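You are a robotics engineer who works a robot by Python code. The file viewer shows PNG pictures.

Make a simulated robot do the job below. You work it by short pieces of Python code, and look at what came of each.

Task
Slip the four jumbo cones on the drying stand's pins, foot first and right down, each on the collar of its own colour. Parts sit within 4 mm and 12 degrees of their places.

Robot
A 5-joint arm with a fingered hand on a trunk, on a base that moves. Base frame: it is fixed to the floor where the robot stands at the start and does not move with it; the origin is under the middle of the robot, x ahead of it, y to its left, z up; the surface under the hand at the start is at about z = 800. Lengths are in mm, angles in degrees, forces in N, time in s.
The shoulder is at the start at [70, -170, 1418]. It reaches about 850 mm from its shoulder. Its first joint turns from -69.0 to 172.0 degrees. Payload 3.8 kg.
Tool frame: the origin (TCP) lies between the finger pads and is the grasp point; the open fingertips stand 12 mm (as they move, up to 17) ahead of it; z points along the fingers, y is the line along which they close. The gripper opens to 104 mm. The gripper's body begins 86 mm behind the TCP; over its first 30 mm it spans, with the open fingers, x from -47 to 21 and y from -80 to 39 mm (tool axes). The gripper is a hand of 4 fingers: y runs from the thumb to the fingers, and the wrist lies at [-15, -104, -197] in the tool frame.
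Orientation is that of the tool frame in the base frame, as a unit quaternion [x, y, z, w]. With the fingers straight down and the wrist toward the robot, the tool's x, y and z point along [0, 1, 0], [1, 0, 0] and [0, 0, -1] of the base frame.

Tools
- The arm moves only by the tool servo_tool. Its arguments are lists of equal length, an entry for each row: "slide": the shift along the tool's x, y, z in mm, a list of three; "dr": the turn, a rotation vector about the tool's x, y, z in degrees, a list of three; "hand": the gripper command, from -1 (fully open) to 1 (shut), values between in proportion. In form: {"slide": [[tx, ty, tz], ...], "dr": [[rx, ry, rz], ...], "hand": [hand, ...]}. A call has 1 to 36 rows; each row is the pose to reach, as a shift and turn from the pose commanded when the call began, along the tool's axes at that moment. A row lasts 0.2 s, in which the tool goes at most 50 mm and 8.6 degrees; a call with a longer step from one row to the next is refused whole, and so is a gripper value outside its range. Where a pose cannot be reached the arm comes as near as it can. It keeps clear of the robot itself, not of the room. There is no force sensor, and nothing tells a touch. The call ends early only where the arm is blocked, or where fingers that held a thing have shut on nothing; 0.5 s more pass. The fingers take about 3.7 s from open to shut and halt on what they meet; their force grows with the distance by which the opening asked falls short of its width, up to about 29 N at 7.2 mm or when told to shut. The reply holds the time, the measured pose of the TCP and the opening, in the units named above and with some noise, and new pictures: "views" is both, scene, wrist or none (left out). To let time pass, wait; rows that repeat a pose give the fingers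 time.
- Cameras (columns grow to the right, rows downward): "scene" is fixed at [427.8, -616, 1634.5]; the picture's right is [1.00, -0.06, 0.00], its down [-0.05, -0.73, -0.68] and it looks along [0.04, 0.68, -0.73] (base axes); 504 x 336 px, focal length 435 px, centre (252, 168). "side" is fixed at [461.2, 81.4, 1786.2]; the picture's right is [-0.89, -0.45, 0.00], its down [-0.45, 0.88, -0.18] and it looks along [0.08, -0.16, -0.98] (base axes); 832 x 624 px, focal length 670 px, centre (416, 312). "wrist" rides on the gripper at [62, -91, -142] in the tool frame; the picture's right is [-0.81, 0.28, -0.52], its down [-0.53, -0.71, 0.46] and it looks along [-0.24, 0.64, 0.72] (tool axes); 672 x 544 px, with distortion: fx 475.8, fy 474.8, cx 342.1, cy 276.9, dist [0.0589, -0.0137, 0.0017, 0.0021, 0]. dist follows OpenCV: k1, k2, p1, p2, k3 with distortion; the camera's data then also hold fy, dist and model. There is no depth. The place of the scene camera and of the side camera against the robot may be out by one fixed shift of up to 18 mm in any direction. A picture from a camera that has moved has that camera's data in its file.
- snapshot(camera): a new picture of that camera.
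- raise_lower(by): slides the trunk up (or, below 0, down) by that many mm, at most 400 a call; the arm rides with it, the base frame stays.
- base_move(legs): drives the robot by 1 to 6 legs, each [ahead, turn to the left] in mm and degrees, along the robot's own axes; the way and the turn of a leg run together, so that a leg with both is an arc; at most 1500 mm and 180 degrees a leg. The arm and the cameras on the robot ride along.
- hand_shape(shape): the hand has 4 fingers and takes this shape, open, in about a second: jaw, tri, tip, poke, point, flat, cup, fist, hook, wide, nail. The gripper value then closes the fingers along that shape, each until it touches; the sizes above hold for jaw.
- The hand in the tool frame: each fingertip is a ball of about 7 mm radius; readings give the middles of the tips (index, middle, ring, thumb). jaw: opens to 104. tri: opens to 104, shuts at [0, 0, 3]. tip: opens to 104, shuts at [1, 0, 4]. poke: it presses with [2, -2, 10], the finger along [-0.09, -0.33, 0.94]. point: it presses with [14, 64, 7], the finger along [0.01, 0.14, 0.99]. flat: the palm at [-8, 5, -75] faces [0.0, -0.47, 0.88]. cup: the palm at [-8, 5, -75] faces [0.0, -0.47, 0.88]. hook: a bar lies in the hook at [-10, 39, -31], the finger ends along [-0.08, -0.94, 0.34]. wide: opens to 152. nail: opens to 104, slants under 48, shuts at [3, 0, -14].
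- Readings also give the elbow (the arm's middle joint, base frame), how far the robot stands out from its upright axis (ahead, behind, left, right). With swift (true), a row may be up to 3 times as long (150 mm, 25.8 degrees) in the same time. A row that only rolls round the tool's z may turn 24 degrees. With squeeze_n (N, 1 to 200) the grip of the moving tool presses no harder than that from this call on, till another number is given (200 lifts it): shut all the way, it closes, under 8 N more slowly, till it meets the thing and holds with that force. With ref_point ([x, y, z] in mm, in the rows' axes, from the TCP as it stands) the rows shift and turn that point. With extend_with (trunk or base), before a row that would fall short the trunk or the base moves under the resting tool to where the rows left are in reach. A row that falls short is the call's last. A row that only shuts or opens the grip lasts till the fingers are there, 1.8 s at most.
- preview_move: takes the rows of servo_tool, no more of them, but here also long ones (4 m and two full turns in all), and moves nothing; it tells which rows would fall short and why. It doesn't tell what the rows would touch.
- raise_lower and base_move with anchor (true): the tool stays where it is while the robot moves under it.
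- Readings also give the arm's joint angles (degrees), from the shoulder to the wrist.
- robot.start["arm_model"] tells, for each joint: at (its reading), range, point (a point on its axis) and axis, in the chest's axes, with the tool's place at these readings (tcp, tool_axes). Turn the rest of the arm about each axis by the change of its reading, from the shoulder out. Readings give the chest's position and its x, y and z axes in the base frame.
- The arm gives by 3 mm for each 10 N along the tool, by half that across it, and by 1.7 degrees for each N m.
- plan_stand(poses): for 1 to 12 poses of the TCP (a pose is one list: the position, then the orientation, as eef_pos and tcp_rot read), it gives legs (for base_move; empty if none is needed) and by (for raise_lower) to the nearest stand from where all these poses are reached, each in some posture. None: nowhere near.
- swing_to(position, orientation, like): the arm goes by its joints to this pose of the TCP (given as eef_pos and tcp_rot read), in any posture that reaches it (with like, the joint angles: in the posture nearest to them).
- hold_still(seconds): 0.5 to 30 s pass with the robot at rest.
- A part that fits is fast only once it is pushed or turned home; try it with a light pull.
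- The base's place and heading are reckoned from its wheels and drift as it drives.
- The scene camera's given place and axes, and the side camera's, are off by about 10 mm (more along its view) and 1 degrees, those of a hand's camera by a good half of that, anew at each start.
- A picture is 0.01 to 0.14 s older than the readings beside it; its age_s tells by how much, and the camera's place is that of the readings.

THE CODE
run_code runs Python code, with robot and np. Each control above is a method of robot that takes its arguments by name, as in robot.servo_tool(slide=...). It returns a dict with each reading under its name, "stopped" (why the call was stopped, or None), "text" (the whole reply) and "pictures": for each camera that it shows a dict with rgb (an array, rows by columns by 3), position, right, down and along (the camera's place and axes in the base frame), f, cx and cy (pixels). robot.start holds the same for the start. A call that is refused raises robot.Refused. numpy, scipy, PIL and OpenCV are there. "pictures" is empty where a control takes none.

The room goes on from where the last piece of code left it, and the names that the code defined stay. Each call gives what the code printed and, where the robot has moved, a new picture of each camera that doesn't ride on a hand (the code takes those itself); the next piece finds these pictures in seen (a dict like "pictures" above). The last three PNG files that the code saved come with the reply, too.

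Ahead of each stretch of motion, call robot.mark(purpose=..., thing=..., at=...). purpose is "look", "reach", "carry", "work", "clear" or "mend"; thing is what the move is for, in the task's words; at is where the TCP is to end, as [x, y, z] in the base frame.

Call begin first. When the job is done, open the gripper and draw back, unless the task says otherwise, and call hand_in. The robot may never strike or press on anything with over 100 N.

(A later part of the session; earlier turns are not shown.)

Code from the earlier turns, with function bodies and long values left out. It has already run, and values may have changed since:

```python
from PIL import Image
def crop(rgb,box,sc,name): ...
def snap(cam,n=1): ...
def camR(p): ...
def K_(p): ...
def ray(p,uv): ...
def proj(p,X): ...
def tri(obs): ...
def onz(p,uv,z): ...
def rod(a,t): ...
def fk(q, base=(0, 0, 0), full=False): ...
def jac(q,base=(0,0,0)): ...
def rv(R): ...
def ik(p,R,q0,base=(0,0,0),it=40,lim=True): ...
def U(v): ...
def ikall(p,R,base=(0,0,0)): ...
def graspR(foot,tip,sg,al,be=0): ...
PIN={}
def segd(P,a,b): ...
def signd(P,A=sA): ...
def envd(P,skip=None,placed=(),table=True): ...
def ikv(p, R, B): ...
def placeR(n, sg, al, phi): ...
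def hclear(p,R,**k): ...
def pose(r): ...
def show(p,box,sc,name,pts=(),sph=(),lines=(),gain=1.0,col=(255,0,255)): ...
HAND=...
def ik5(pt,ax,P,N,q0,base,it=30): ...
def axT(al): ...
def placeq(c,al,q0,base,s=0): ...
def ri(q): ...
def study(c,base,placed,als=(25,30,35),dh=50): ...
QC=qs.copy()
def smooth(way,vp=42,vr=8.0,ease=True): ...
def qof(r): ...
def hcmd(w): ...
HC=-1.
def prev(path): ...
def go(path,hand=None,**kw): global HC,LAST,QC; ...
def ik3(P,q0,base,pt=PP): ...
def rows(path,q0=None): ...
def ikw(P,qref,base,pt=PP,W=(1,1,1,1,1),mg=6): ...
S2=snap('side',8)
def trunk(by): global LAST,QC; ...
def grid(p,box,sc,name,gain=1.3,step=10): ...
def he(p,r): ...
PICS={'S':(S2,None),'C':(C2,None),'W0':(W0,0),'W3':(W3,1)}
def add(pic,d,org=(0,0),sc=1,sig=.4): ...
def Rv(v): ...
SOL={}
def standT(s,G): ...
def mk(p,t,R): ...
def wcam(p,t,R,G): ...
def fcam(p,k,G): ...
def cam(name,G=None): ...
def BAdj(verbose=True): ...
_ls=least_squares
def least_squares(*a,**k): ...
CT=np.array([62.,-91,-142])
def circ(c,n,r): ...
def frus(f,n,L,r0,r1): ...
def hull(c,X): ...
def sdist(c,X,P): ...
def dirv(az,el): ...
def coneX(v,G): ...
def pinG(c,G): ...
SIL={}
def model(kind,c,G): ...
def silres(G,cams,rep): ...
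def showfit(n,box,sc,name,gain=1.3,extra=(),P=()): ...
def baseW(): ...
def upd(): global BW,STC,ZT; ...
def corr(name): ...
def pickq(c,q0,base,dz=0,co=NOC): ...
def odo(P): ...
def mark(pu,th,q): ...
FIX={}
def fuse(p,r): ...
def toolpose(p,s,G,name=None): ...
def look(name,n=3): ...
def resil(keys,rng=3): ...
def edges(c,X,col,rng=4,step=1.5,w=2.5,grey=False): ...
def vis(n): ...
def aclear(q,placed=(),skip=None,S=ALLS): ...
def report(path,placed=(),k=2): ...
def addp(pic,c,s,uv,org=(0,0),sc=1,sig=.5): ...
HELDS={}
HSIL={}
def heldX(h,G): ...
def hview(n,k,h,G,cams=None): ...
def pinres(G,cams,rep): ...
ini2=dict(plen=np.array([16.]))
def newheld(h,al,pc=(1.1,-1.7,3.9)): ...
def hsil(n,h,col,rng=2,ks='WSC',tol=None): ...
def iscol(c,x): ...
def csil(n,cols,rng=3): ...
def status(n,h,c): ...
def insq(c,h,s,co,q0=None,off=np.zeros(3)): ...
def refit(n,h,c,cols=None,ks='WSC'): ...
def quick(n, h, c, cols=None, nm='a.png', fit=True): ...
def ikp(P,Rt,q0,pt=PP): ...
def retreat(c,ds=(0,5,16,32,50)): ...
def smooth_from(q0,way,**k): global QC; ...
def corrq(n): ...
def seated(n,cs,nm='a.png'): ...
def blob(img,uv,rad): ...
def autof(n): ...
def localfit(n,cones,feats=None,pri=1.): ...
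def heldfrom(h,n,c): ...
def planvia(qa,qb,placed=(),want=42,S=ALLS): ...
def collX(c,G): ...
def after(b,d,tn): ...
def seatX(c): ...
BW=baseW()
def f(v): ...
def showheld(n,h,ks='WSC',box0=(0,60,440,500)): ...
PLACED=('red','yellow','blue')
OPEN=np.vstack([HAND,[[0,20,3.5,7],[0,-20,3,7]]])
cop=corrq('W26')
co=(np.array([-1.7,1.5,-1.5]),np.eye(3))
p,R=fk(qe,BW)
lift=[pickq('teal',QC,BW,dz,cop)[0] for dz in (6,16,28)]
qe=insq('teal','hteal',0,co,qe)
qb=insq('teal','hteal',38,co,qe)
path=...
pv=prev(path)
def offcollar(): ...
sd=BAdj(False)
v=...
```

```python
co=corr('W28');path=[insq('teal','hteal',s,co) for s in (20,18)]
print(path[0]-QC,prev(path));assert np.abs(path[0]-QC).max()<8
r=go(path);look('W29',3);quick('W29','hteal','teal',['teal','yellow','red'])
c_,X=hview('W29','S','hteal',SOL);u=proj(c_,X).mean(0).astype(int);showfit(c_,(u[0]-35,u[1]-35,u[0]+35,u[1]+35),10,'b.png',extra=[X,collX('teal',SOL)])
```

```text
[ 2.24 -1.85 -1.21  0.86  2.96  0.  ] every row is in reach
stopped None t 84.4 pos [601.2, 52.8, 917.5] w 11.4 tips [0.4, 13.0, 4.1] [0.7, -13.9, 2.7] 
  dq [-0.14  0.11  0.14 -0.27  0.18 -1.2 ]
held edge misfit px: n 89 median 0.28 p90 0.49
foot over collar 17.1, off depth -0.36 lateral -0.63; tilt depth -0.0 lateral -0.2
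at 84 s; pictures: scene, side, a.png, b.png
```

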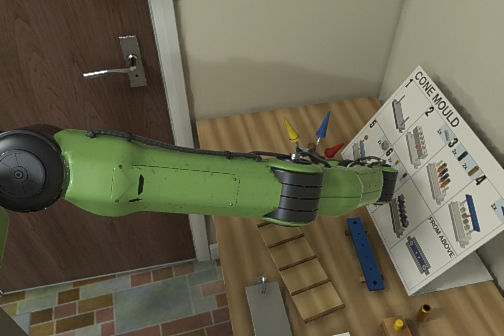

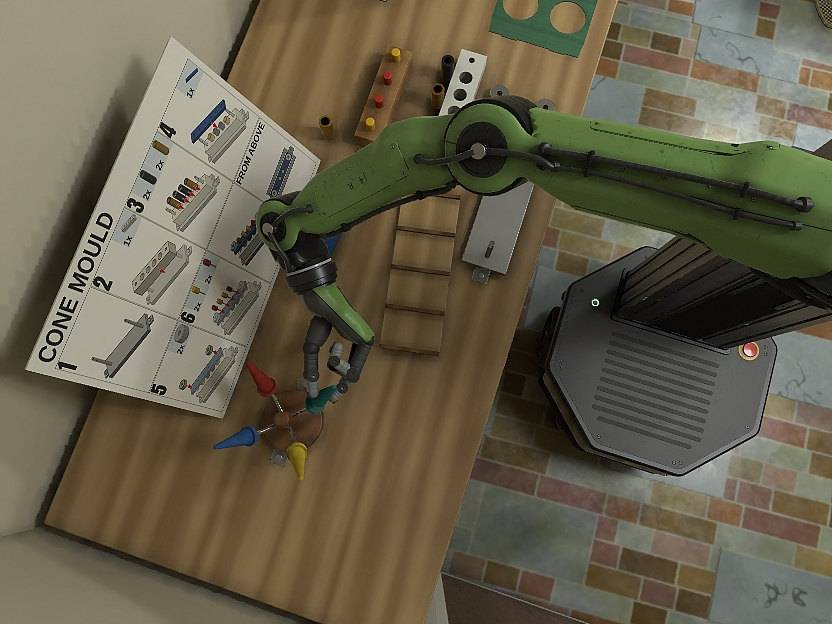

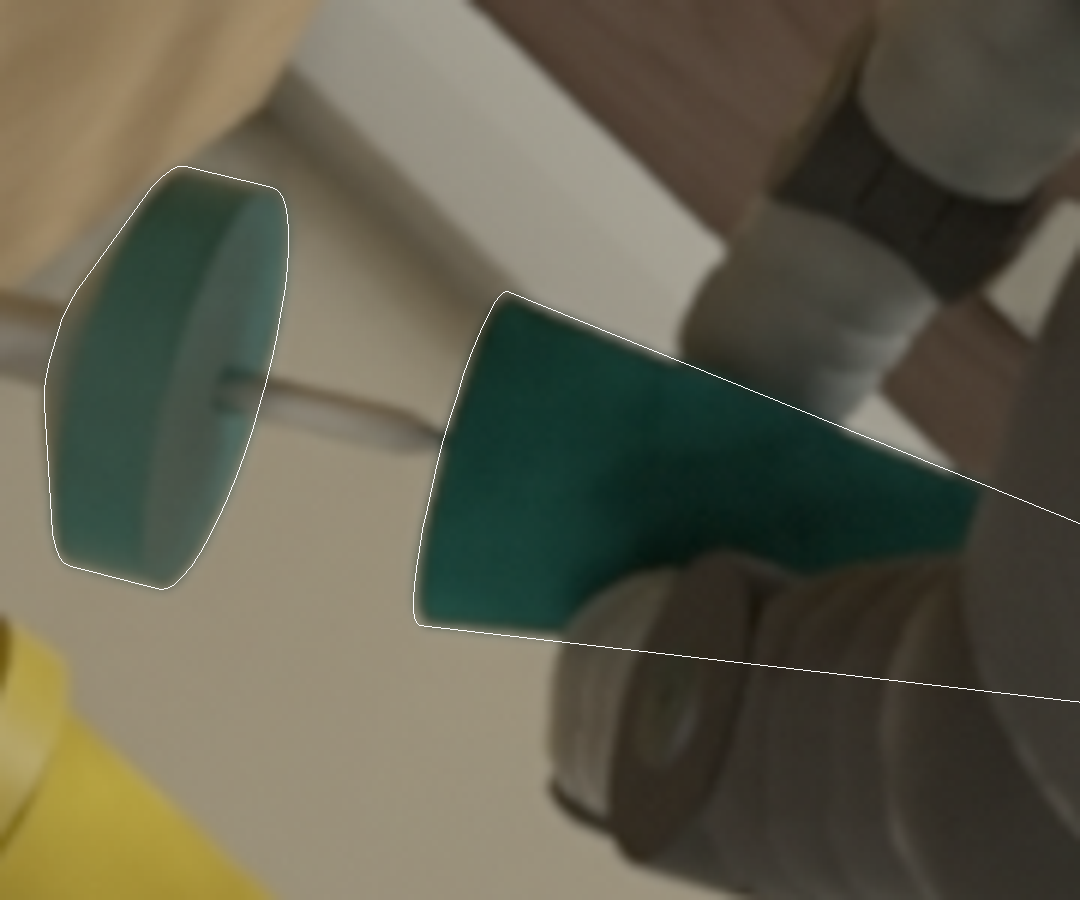

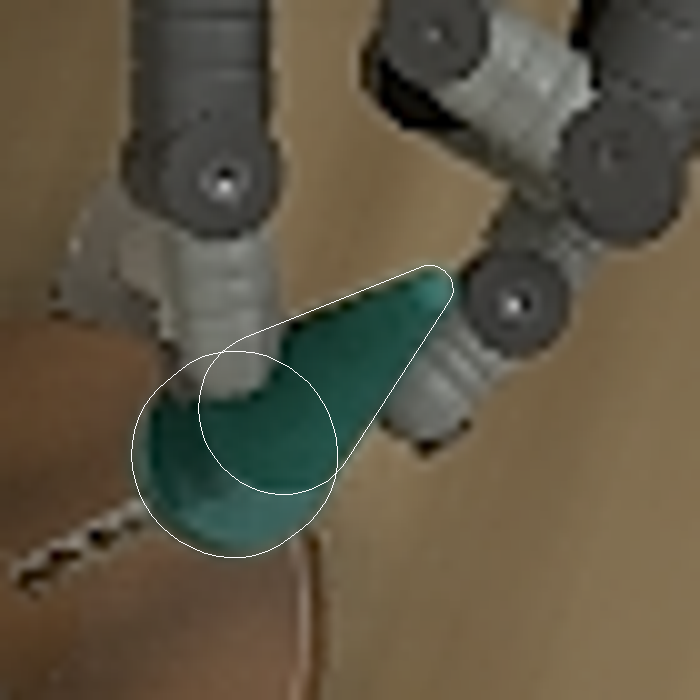

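```python
co=corr('W29');path=[insq('teal','hteal',s,co) for s in (15.5,13,10)]
r=go(path);look('W30',3);quick('W30','hteal','teal',['teal','yellow','red'],nm='b.png')
cc,X=hview('W30','W','hteal',SOL);P=edges(cc,X,'teal',rng=5,w=3,grey=True);P=P[P[:,0]<305];mis=np.median(np.abs(sdist(cc,X,P)))
t,R=toolpose(*PICS['W30'],SOL,'W30');h=(t+R@SOL['hteal'][:3]-PIN['teal'][0])@PIN['teal'][1]
if len(P)>25 and mis<1 and h<11.5:
    co=corr('W30');path=[insq('teal','hteal',s,co) for s in (6.5,3,0.6,-0.7)]
    mark('work','teal jumbo cone',path[-1])
    r=go(path);look('W31',3);quick('W31','hteal','teal',cols=['teal','red','yellow'])
```

```text
stopped None t 85.4 pos [602.3, 54.3, 910.5] w 11.4 tips [0.4, 13.0, 4.1] [0.7, -13.9, 2.7] 
  dq [-0.24  0.11  0.14 -0.16 -0.06 -1.1 ]
held edge misfit px: n 92 median 0.28 p90 0.56
foot over collar 10.8, off depth -0.08 lateral 0.21; tilt depth -0.0 lateral 0.2
stopped None t 86.4 pos [604.5, 59.0, 901.1] w 11.4 tips [0.4, 13.0, 4.1] [2.2, -14.7, 3.0] 
  dq [-0.29  0.22  0.18  0.07  0.21 -1.1 ]
held edge misfit px: n 56 median 0.48 p90 0.95
foot over collar -0.2, off depth 0.29 lateral 0.69; tilt depth -0.1 lateral -0.3
at 86 s; pictures: scene, side, b.png, a.png
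```

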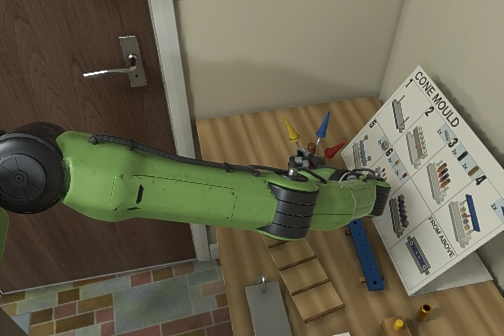

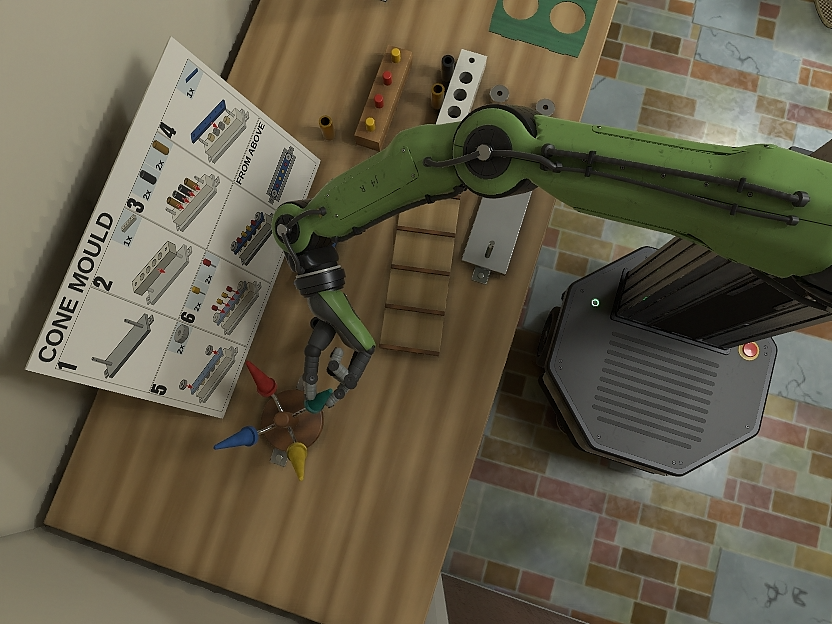

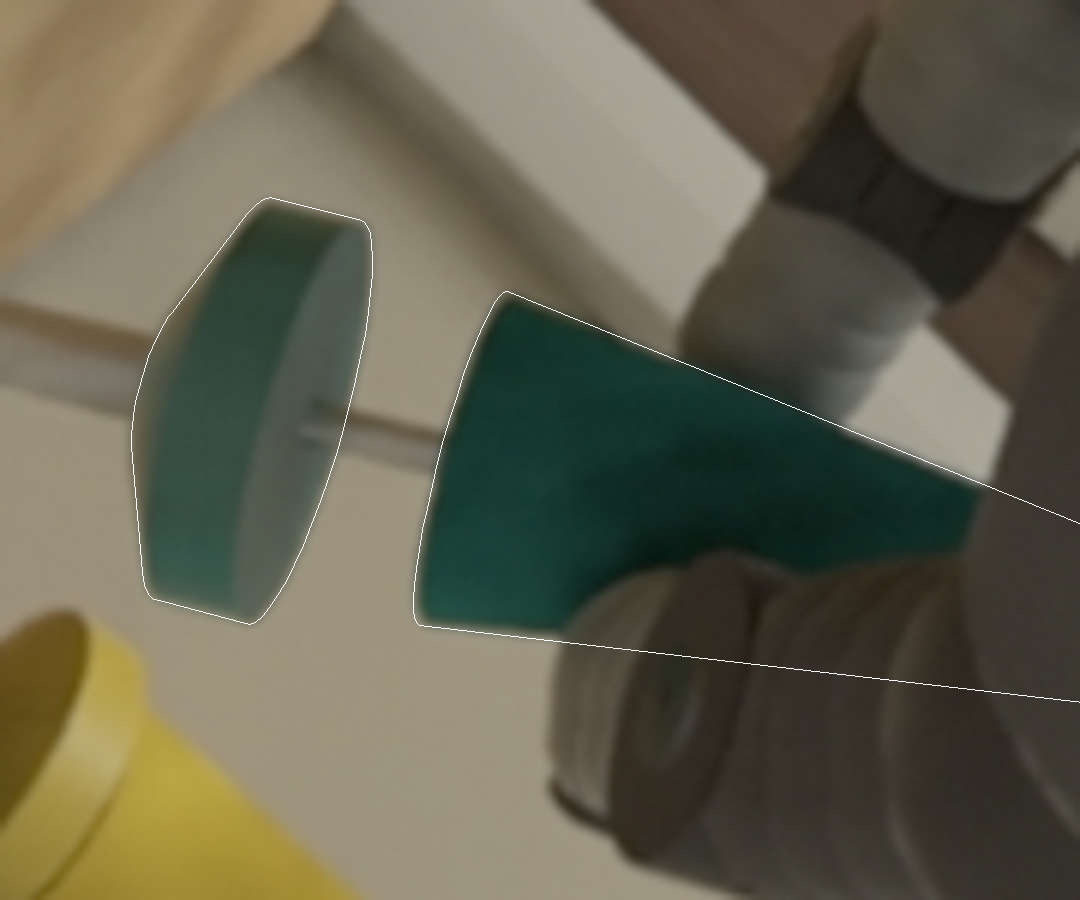

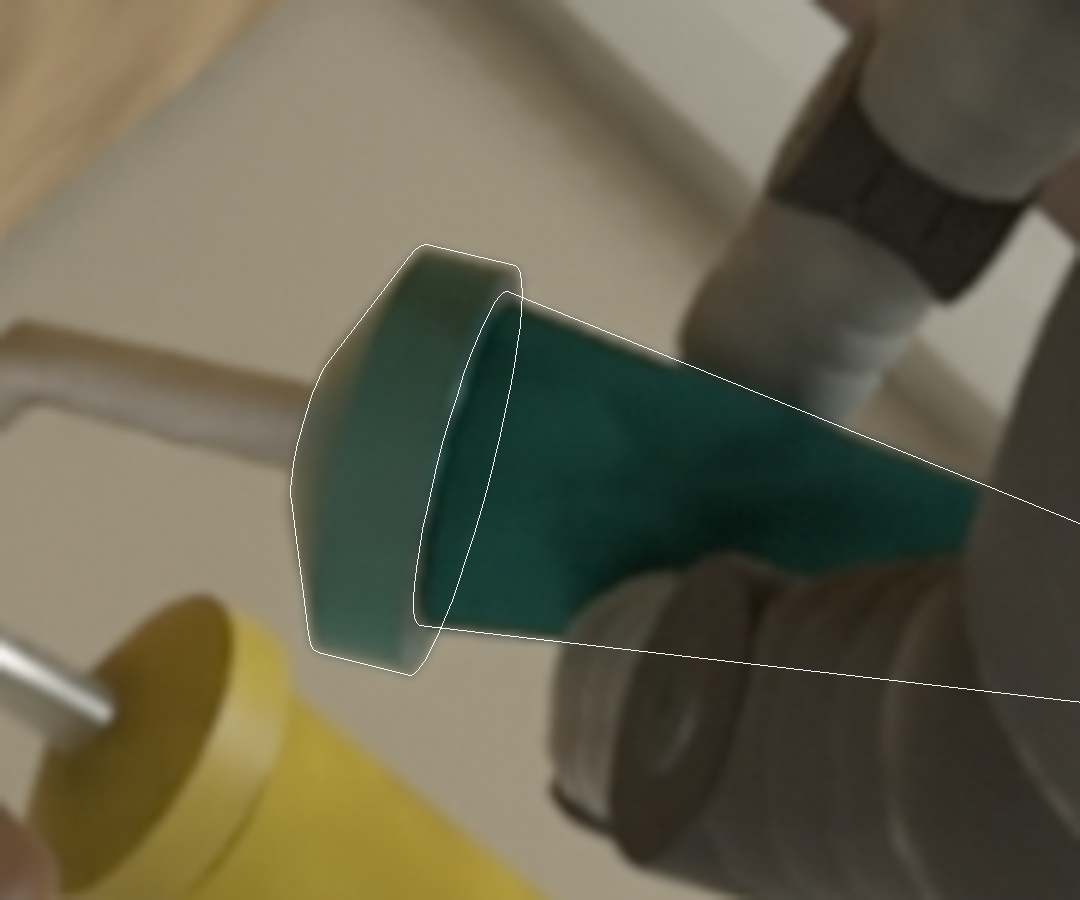

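```python
PLACED=('red','yellow','blue','teal')
ret=retreat('teal');print(prev(ret),[round(aclear(q,PLACED,'teal',HAND)) for q in ret],[round(aclear(q,PLACED,S=OPEN)) for q in ret]);report(ret,PLACED,1)
qf=ikw(np.array([555,-60,950.]),ret[-1],BW)
WIDE=np.vstack([OPEN,[[0,59,3,8],[0,-59,2,8],[3,55,-22,10],[0,-55,-25,12]]])
path=smooth_from(ret[-1],[qf],vp=22,vr=6);report(path,PLACED,1);print([round(aclear(q,PLACED,S=WIDE)) for q in path],prev(ret+path))
```

```text
retreat turn [1.43 2.8  6.28]
every row is in reach [22, 26, 35, 49, 48] [2, 3, 8, 20, 33]
[-32, 69, 43, 80, -47] [601, 90, 902] clr -17 stand px [212, 453]
[-32, 69, 42, 82, -47] [601, 86, 904] clr -13 stand px [205, 454]
[-33, 69, 40, 85, -47] [601, 76, 908] clr -6 stand px [188, 459]
[-33, 69, 38, 90, -48] [601, 60, 913] clr 6 stand px [164, 468]
[-34, 69, 36, 95, -49] [600, 44, 919] clr 22 stand px [135, 478]
[-36, 69, 36, 96, -52] [598, 36, 920] clr 28 stand px [117, 486]
[-39, 70, 37, 97, -57] [593, 22, 923] clr 40 stand px [74, 502]
[-43, 71, 37, 99, -63] [588, 7, 926] clr 51 stand px [22, 518]
[-46, 73, 38, 101, -68] [582, -8, 930] clr 54 stand px [-43, 534]
[-50, 74, 39, 104, -74] [576, -24, 934] clr 58 stand px [-124, 548]
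[-54, 75, 40, 106, -80] [569, -40, 940] clr 62 stand px [-228, 560]
[-58, 76, 40, 108, -87] [562, -56, 946] clr 68 stand px 
[-60, 77, 41, 109, -90] [559, -64, 949] clr 72 stand px 
[36, 44, 51, 54, 58, 62, 68, 72] every row is in reach
at 86 s; pictures: scene, side
```

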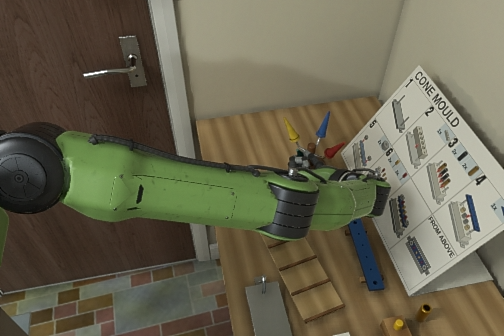

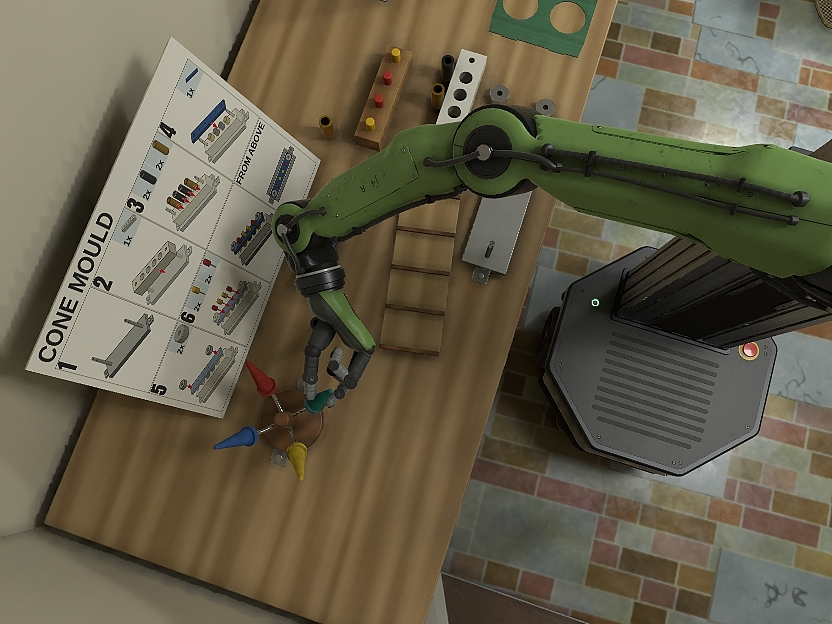

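```python
mark('clear','teal jumbo cone',qf)
r=go(ret,hand=hcmd(25));look('W32',4)
cc=wcam(PICS['W32'][0],*toolpose(*PICS['W32'],SOL),SOL);showfit(cc,(0,244,440,544),3,'a.png',extra=[seatX('teal')],gain=1.5)
def measure(n):
    for c in PLACED:
        b,d=PIN[c];a=U(np.cross(d,[0,0,1]));a2=np.cross(d,a)
        X=lambda v:frus(b+d*v[0]+a*v[1]+a2*v[2],U(d+np.radians(v[3])*a+np.radians(v[4])*a2),*SOL['dims'])
        cs=[fcam(FIX[n][k],k,SOL) for k in 'SC'];v=np.zeros(5)
        for rg in (3,1.5):
            Ps=[edges(k,X(v),c,rng=rg,w=1.5,step=.8,grey=True) for k in cs];Ps=[P[(sdist(k,collX(c,SOL),P)>1)&(np.abs(sdist(k,X(v),P))<rg*1.2)] if len(P) else P for k,P in zip(cs,Ps)]
            v=_ls(lambda v:np.concatenate([v/[5,.8,.8,10,10]]+[np.arcsinh(sdist(k,X(v),P)/.3)/2 for k,P in zip(cs,Ps) if len(P)>3]),v+1e-3).x
        print(c,'up %.1f side %.1f tilt %.1f'%(v[0],np.hypot(*v[1:3]),np.hypot(*v[3:])),[len(P) for P in Ps])
measure('W32')
showfit(fcam(FIX['W32']['S'],'S',SOL),(205,350,345,490),7,'b.png',extra=[seatX(c) for c in PLACED],gain=1.4)
```

```text
stopped None t 88.7 pos [602.7, 12.1, 917.3] w 23.9 tips [0.0, 20.0, 3.7] [0.6, -20.7, 3.9] 
  dq [-0.03  0.06 -0.08 -0.14  0.12 -1.1 ]
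red up -0.7 side 0.5 tilt 0.5 [55, 31]
yellow up 1.1 side 0.6 tilt 3.3 [40, 19]
blue up -0.9 side 0.5 tilt 1.7 [62, 45]
teal up -1.5 side 0.1 tilt 0.8 [37, 7]
at 89 s; pictures: scene, side, a.png, b.png
```

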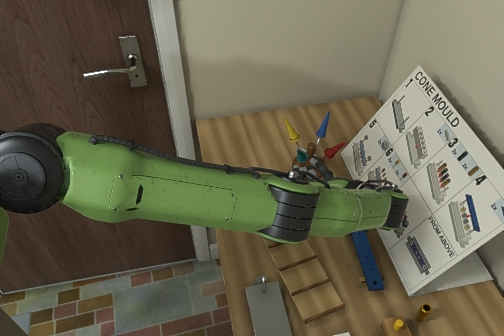

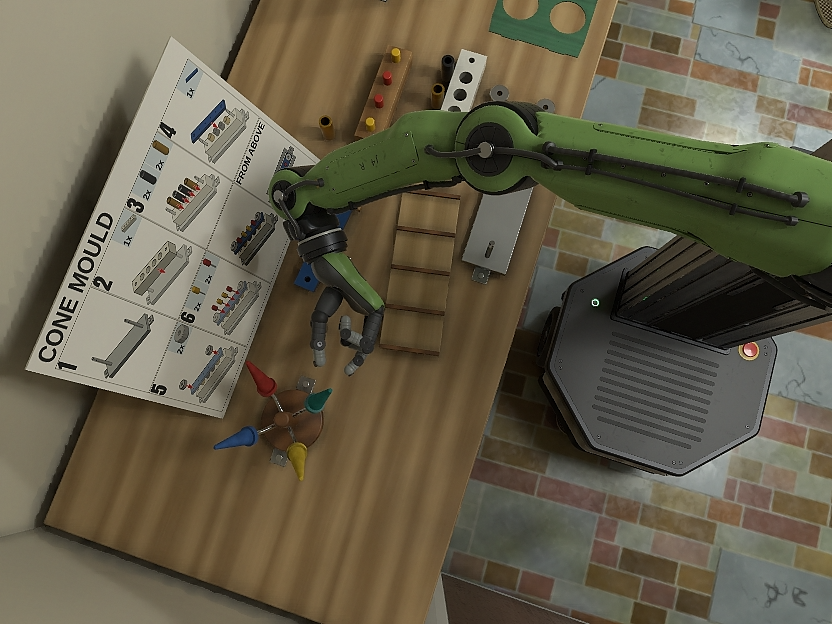

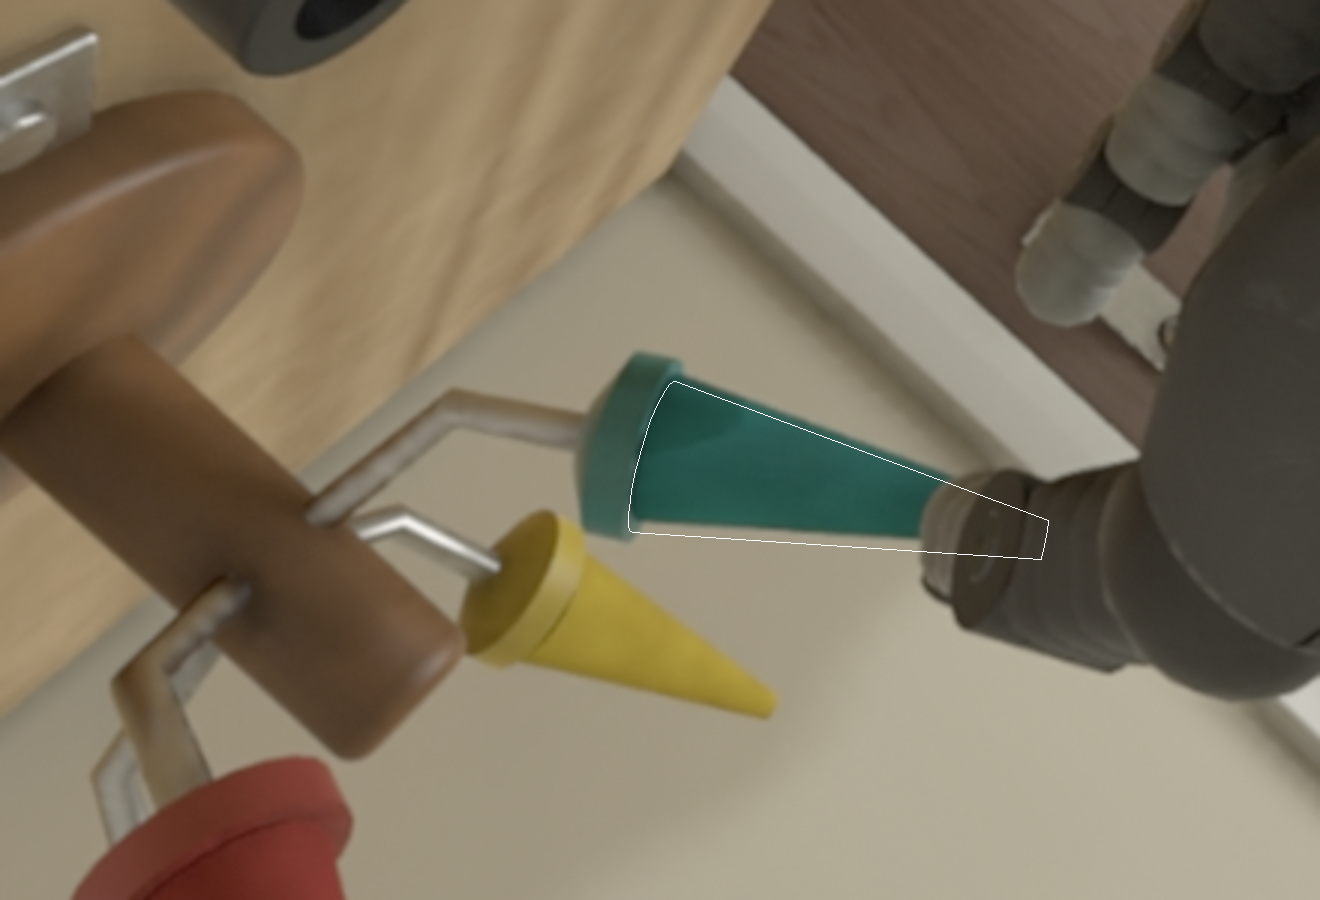

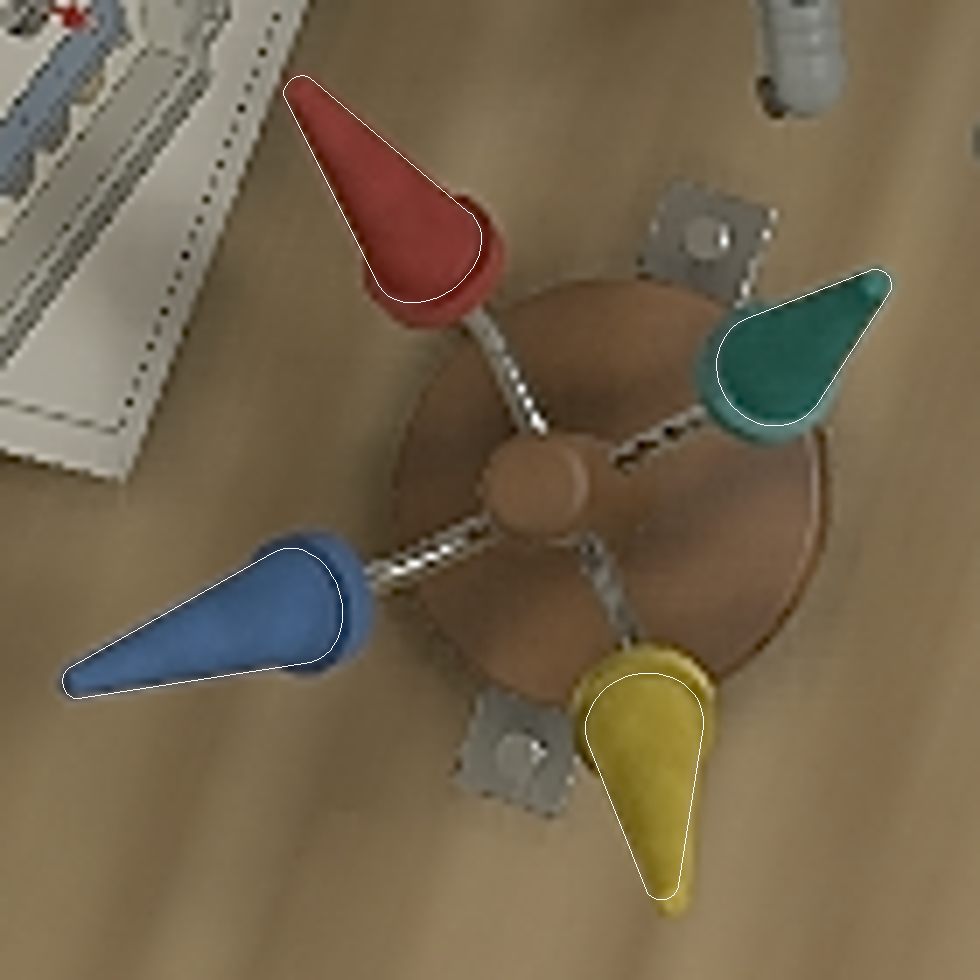

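```python
c='yellow';b,d=PIN[c];a=U(np.cross(d,[0,0,1]));a2=np.cross(d,a)
ax=lambda v:U(d+np.radians(v[3])*a+np.radians(v[4])*a2)
X=lambda v:frus(b+d*v[0]+a*v[1]+a2*v[2],ax(v),*SOL['dims'])
cs=[cam(n) for n in ('W19','W22','W28')];v=np.zeros(5)
for rg in (9,4,2):
    Ps=[edges(k,X(v),c,rng=rg,w=3,step=1,grey=True) for k in cs];Ps=[P[(sdist(k,collX(c,SOL),P)>3)&(np.abs(sdist(k,X(v),P))<rg*1.2)] for k,P in zip(cs,Ps)]
    v=_ls(lambda v:np.concatenate([v/[5,2,2,10,10]]+[np.arcsinh(sdist(k,X(v),P)/.3)/2 for k,P in zip(cs,Ps)]),v+1e-3).x
print(v,[len(P) for P in Ps],'offset at foot, middle, tip',[round(float(np.linalg.norm(d*v[0]+a*v[1]+a2*v[2]+(ax(v)-d)*s)),1) for s in (0,30,59)])
showfit(cs[1],(170,60,380,220),5,'a.png',extra=[X(v)],gain=1.4)
```

```text
[ 0.09  0.44  0.07 -0.33  4.1 ] [192, 327, 205] offset at foot, middle, tip [0.5, 2.2, 4.3]
at 89 s; pictures: a.png
```

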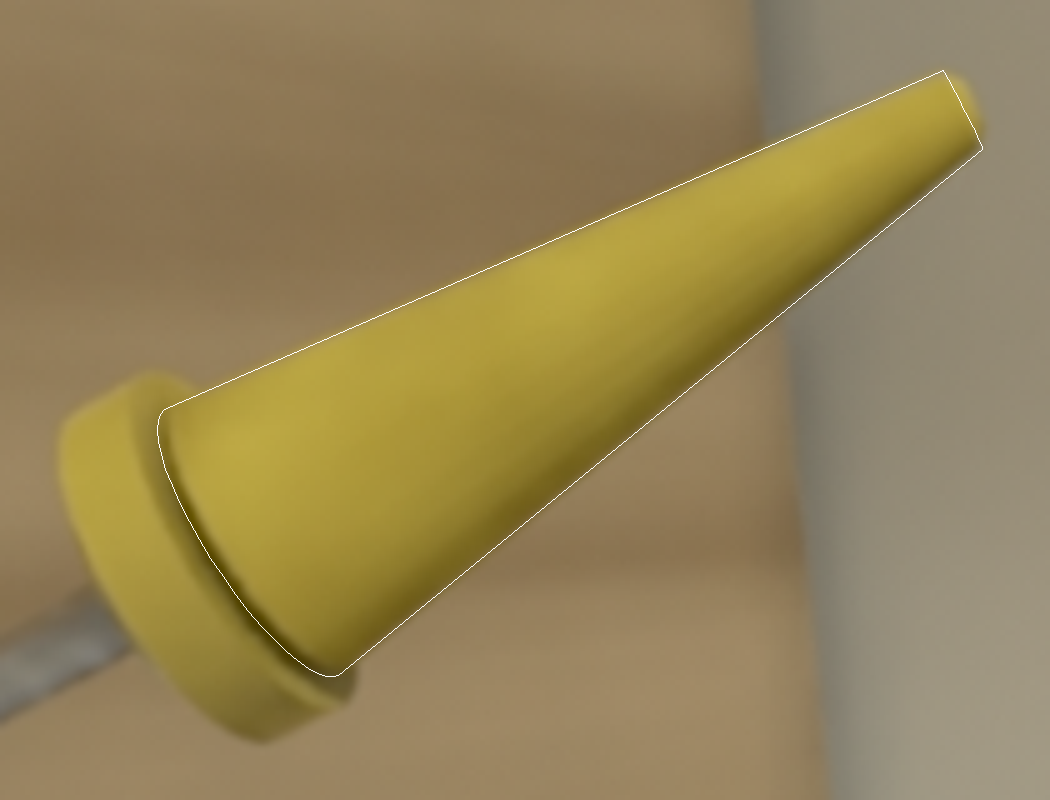

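```python
pv=prev(path);assert pv.startswith('every'),pv
r=go(path,hand=-1);look('W33',4);measure('W33')
dS=np.abs(FIX['W33']['S']['avg']-S2['avg']).max(2)
Image.fromarray(np.hstack([S2['rgb'][20:500,20:580],FIX['W33']['S']['rgb'][20:500,20:580]])).resize((1680,720),Image.BICUBIC).save('a.png')
```

```text
stopped None t 90.8 pos [555.8, -93.4, 948.3] w 96.2 tips [-0.6, 56.3, 3.0] [-0.9, -60.8, 1.5] 
  dq [-0.1   0.02 -0.05  0.2   0.3  -1.4 ]
red up -0.8 side 0.4 tilt 1.0 [58, 28]
yellow up 1.4 side 0.4 tilt 3.0 [39, 19]
blue up -1.0 side 0.6 tilt 1.5 [70, 48]
teal up -0.5 side 0.1 tilt 0.4 [36, 0]
at 92 s; pictures: scene, side, a.png
```

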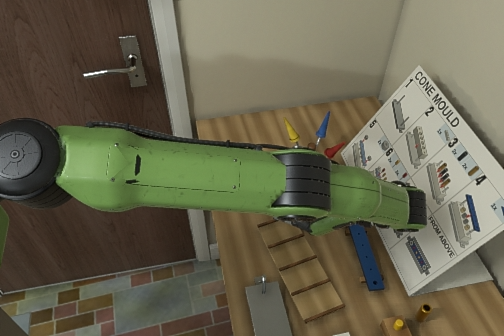

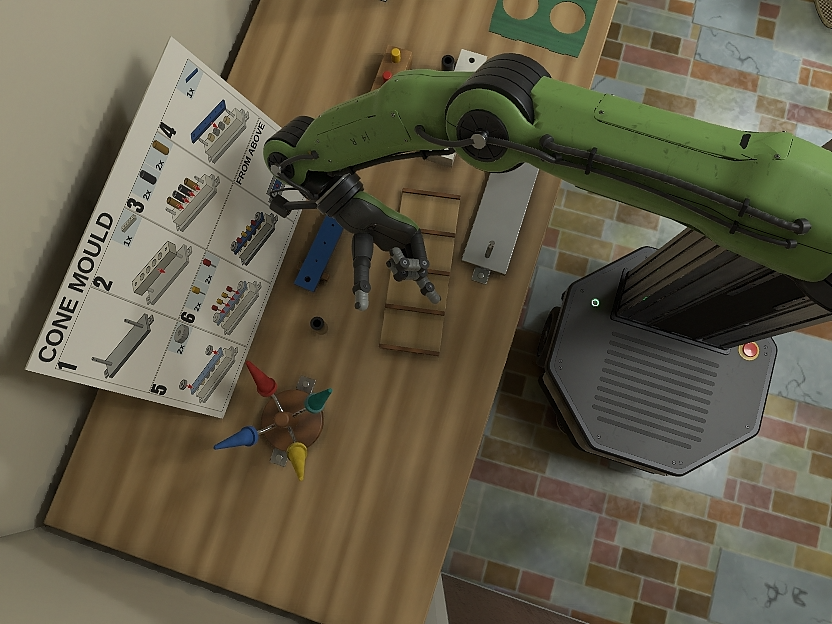

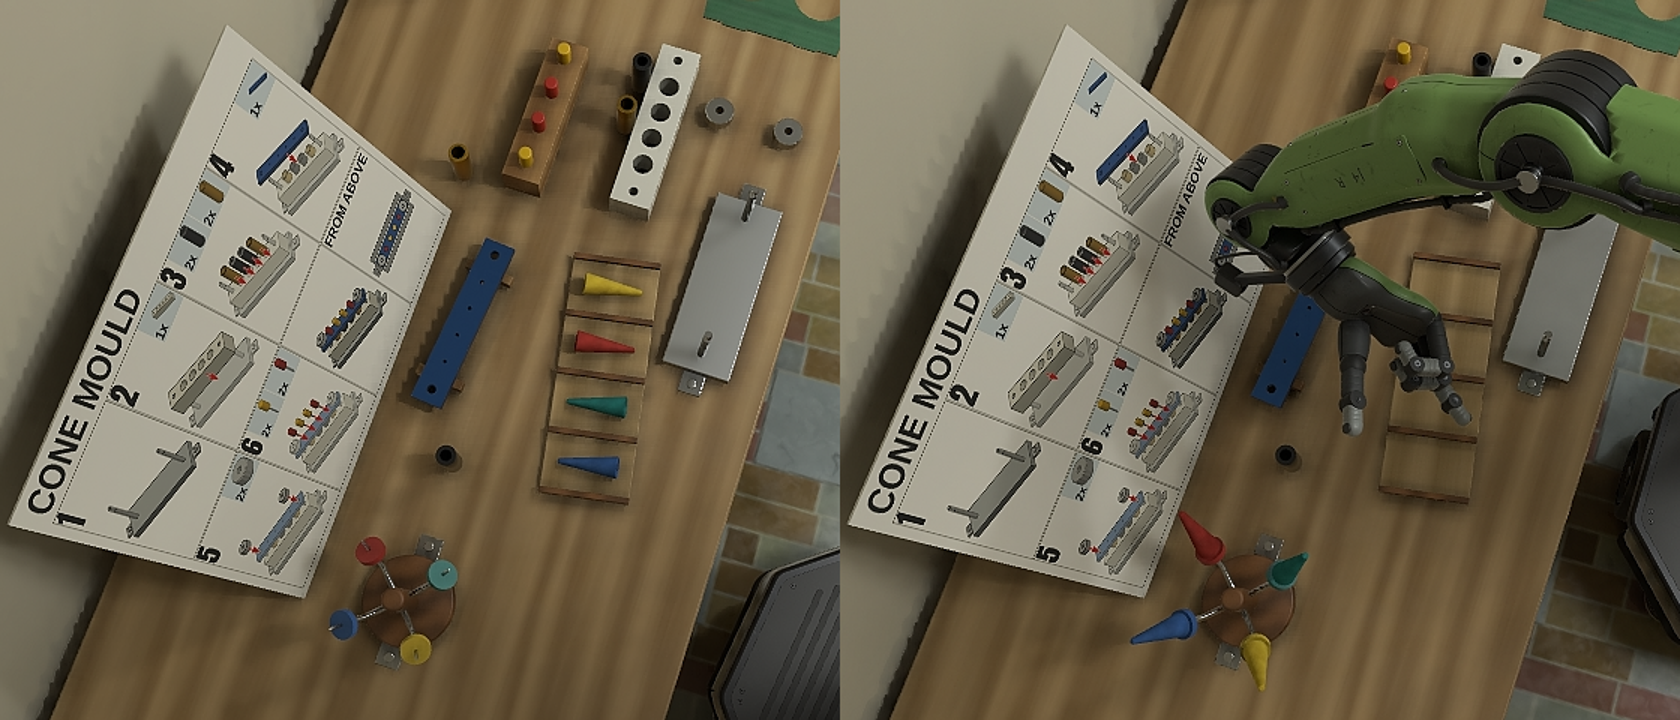

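Request:
hand_in()

```text
Handed in.
```

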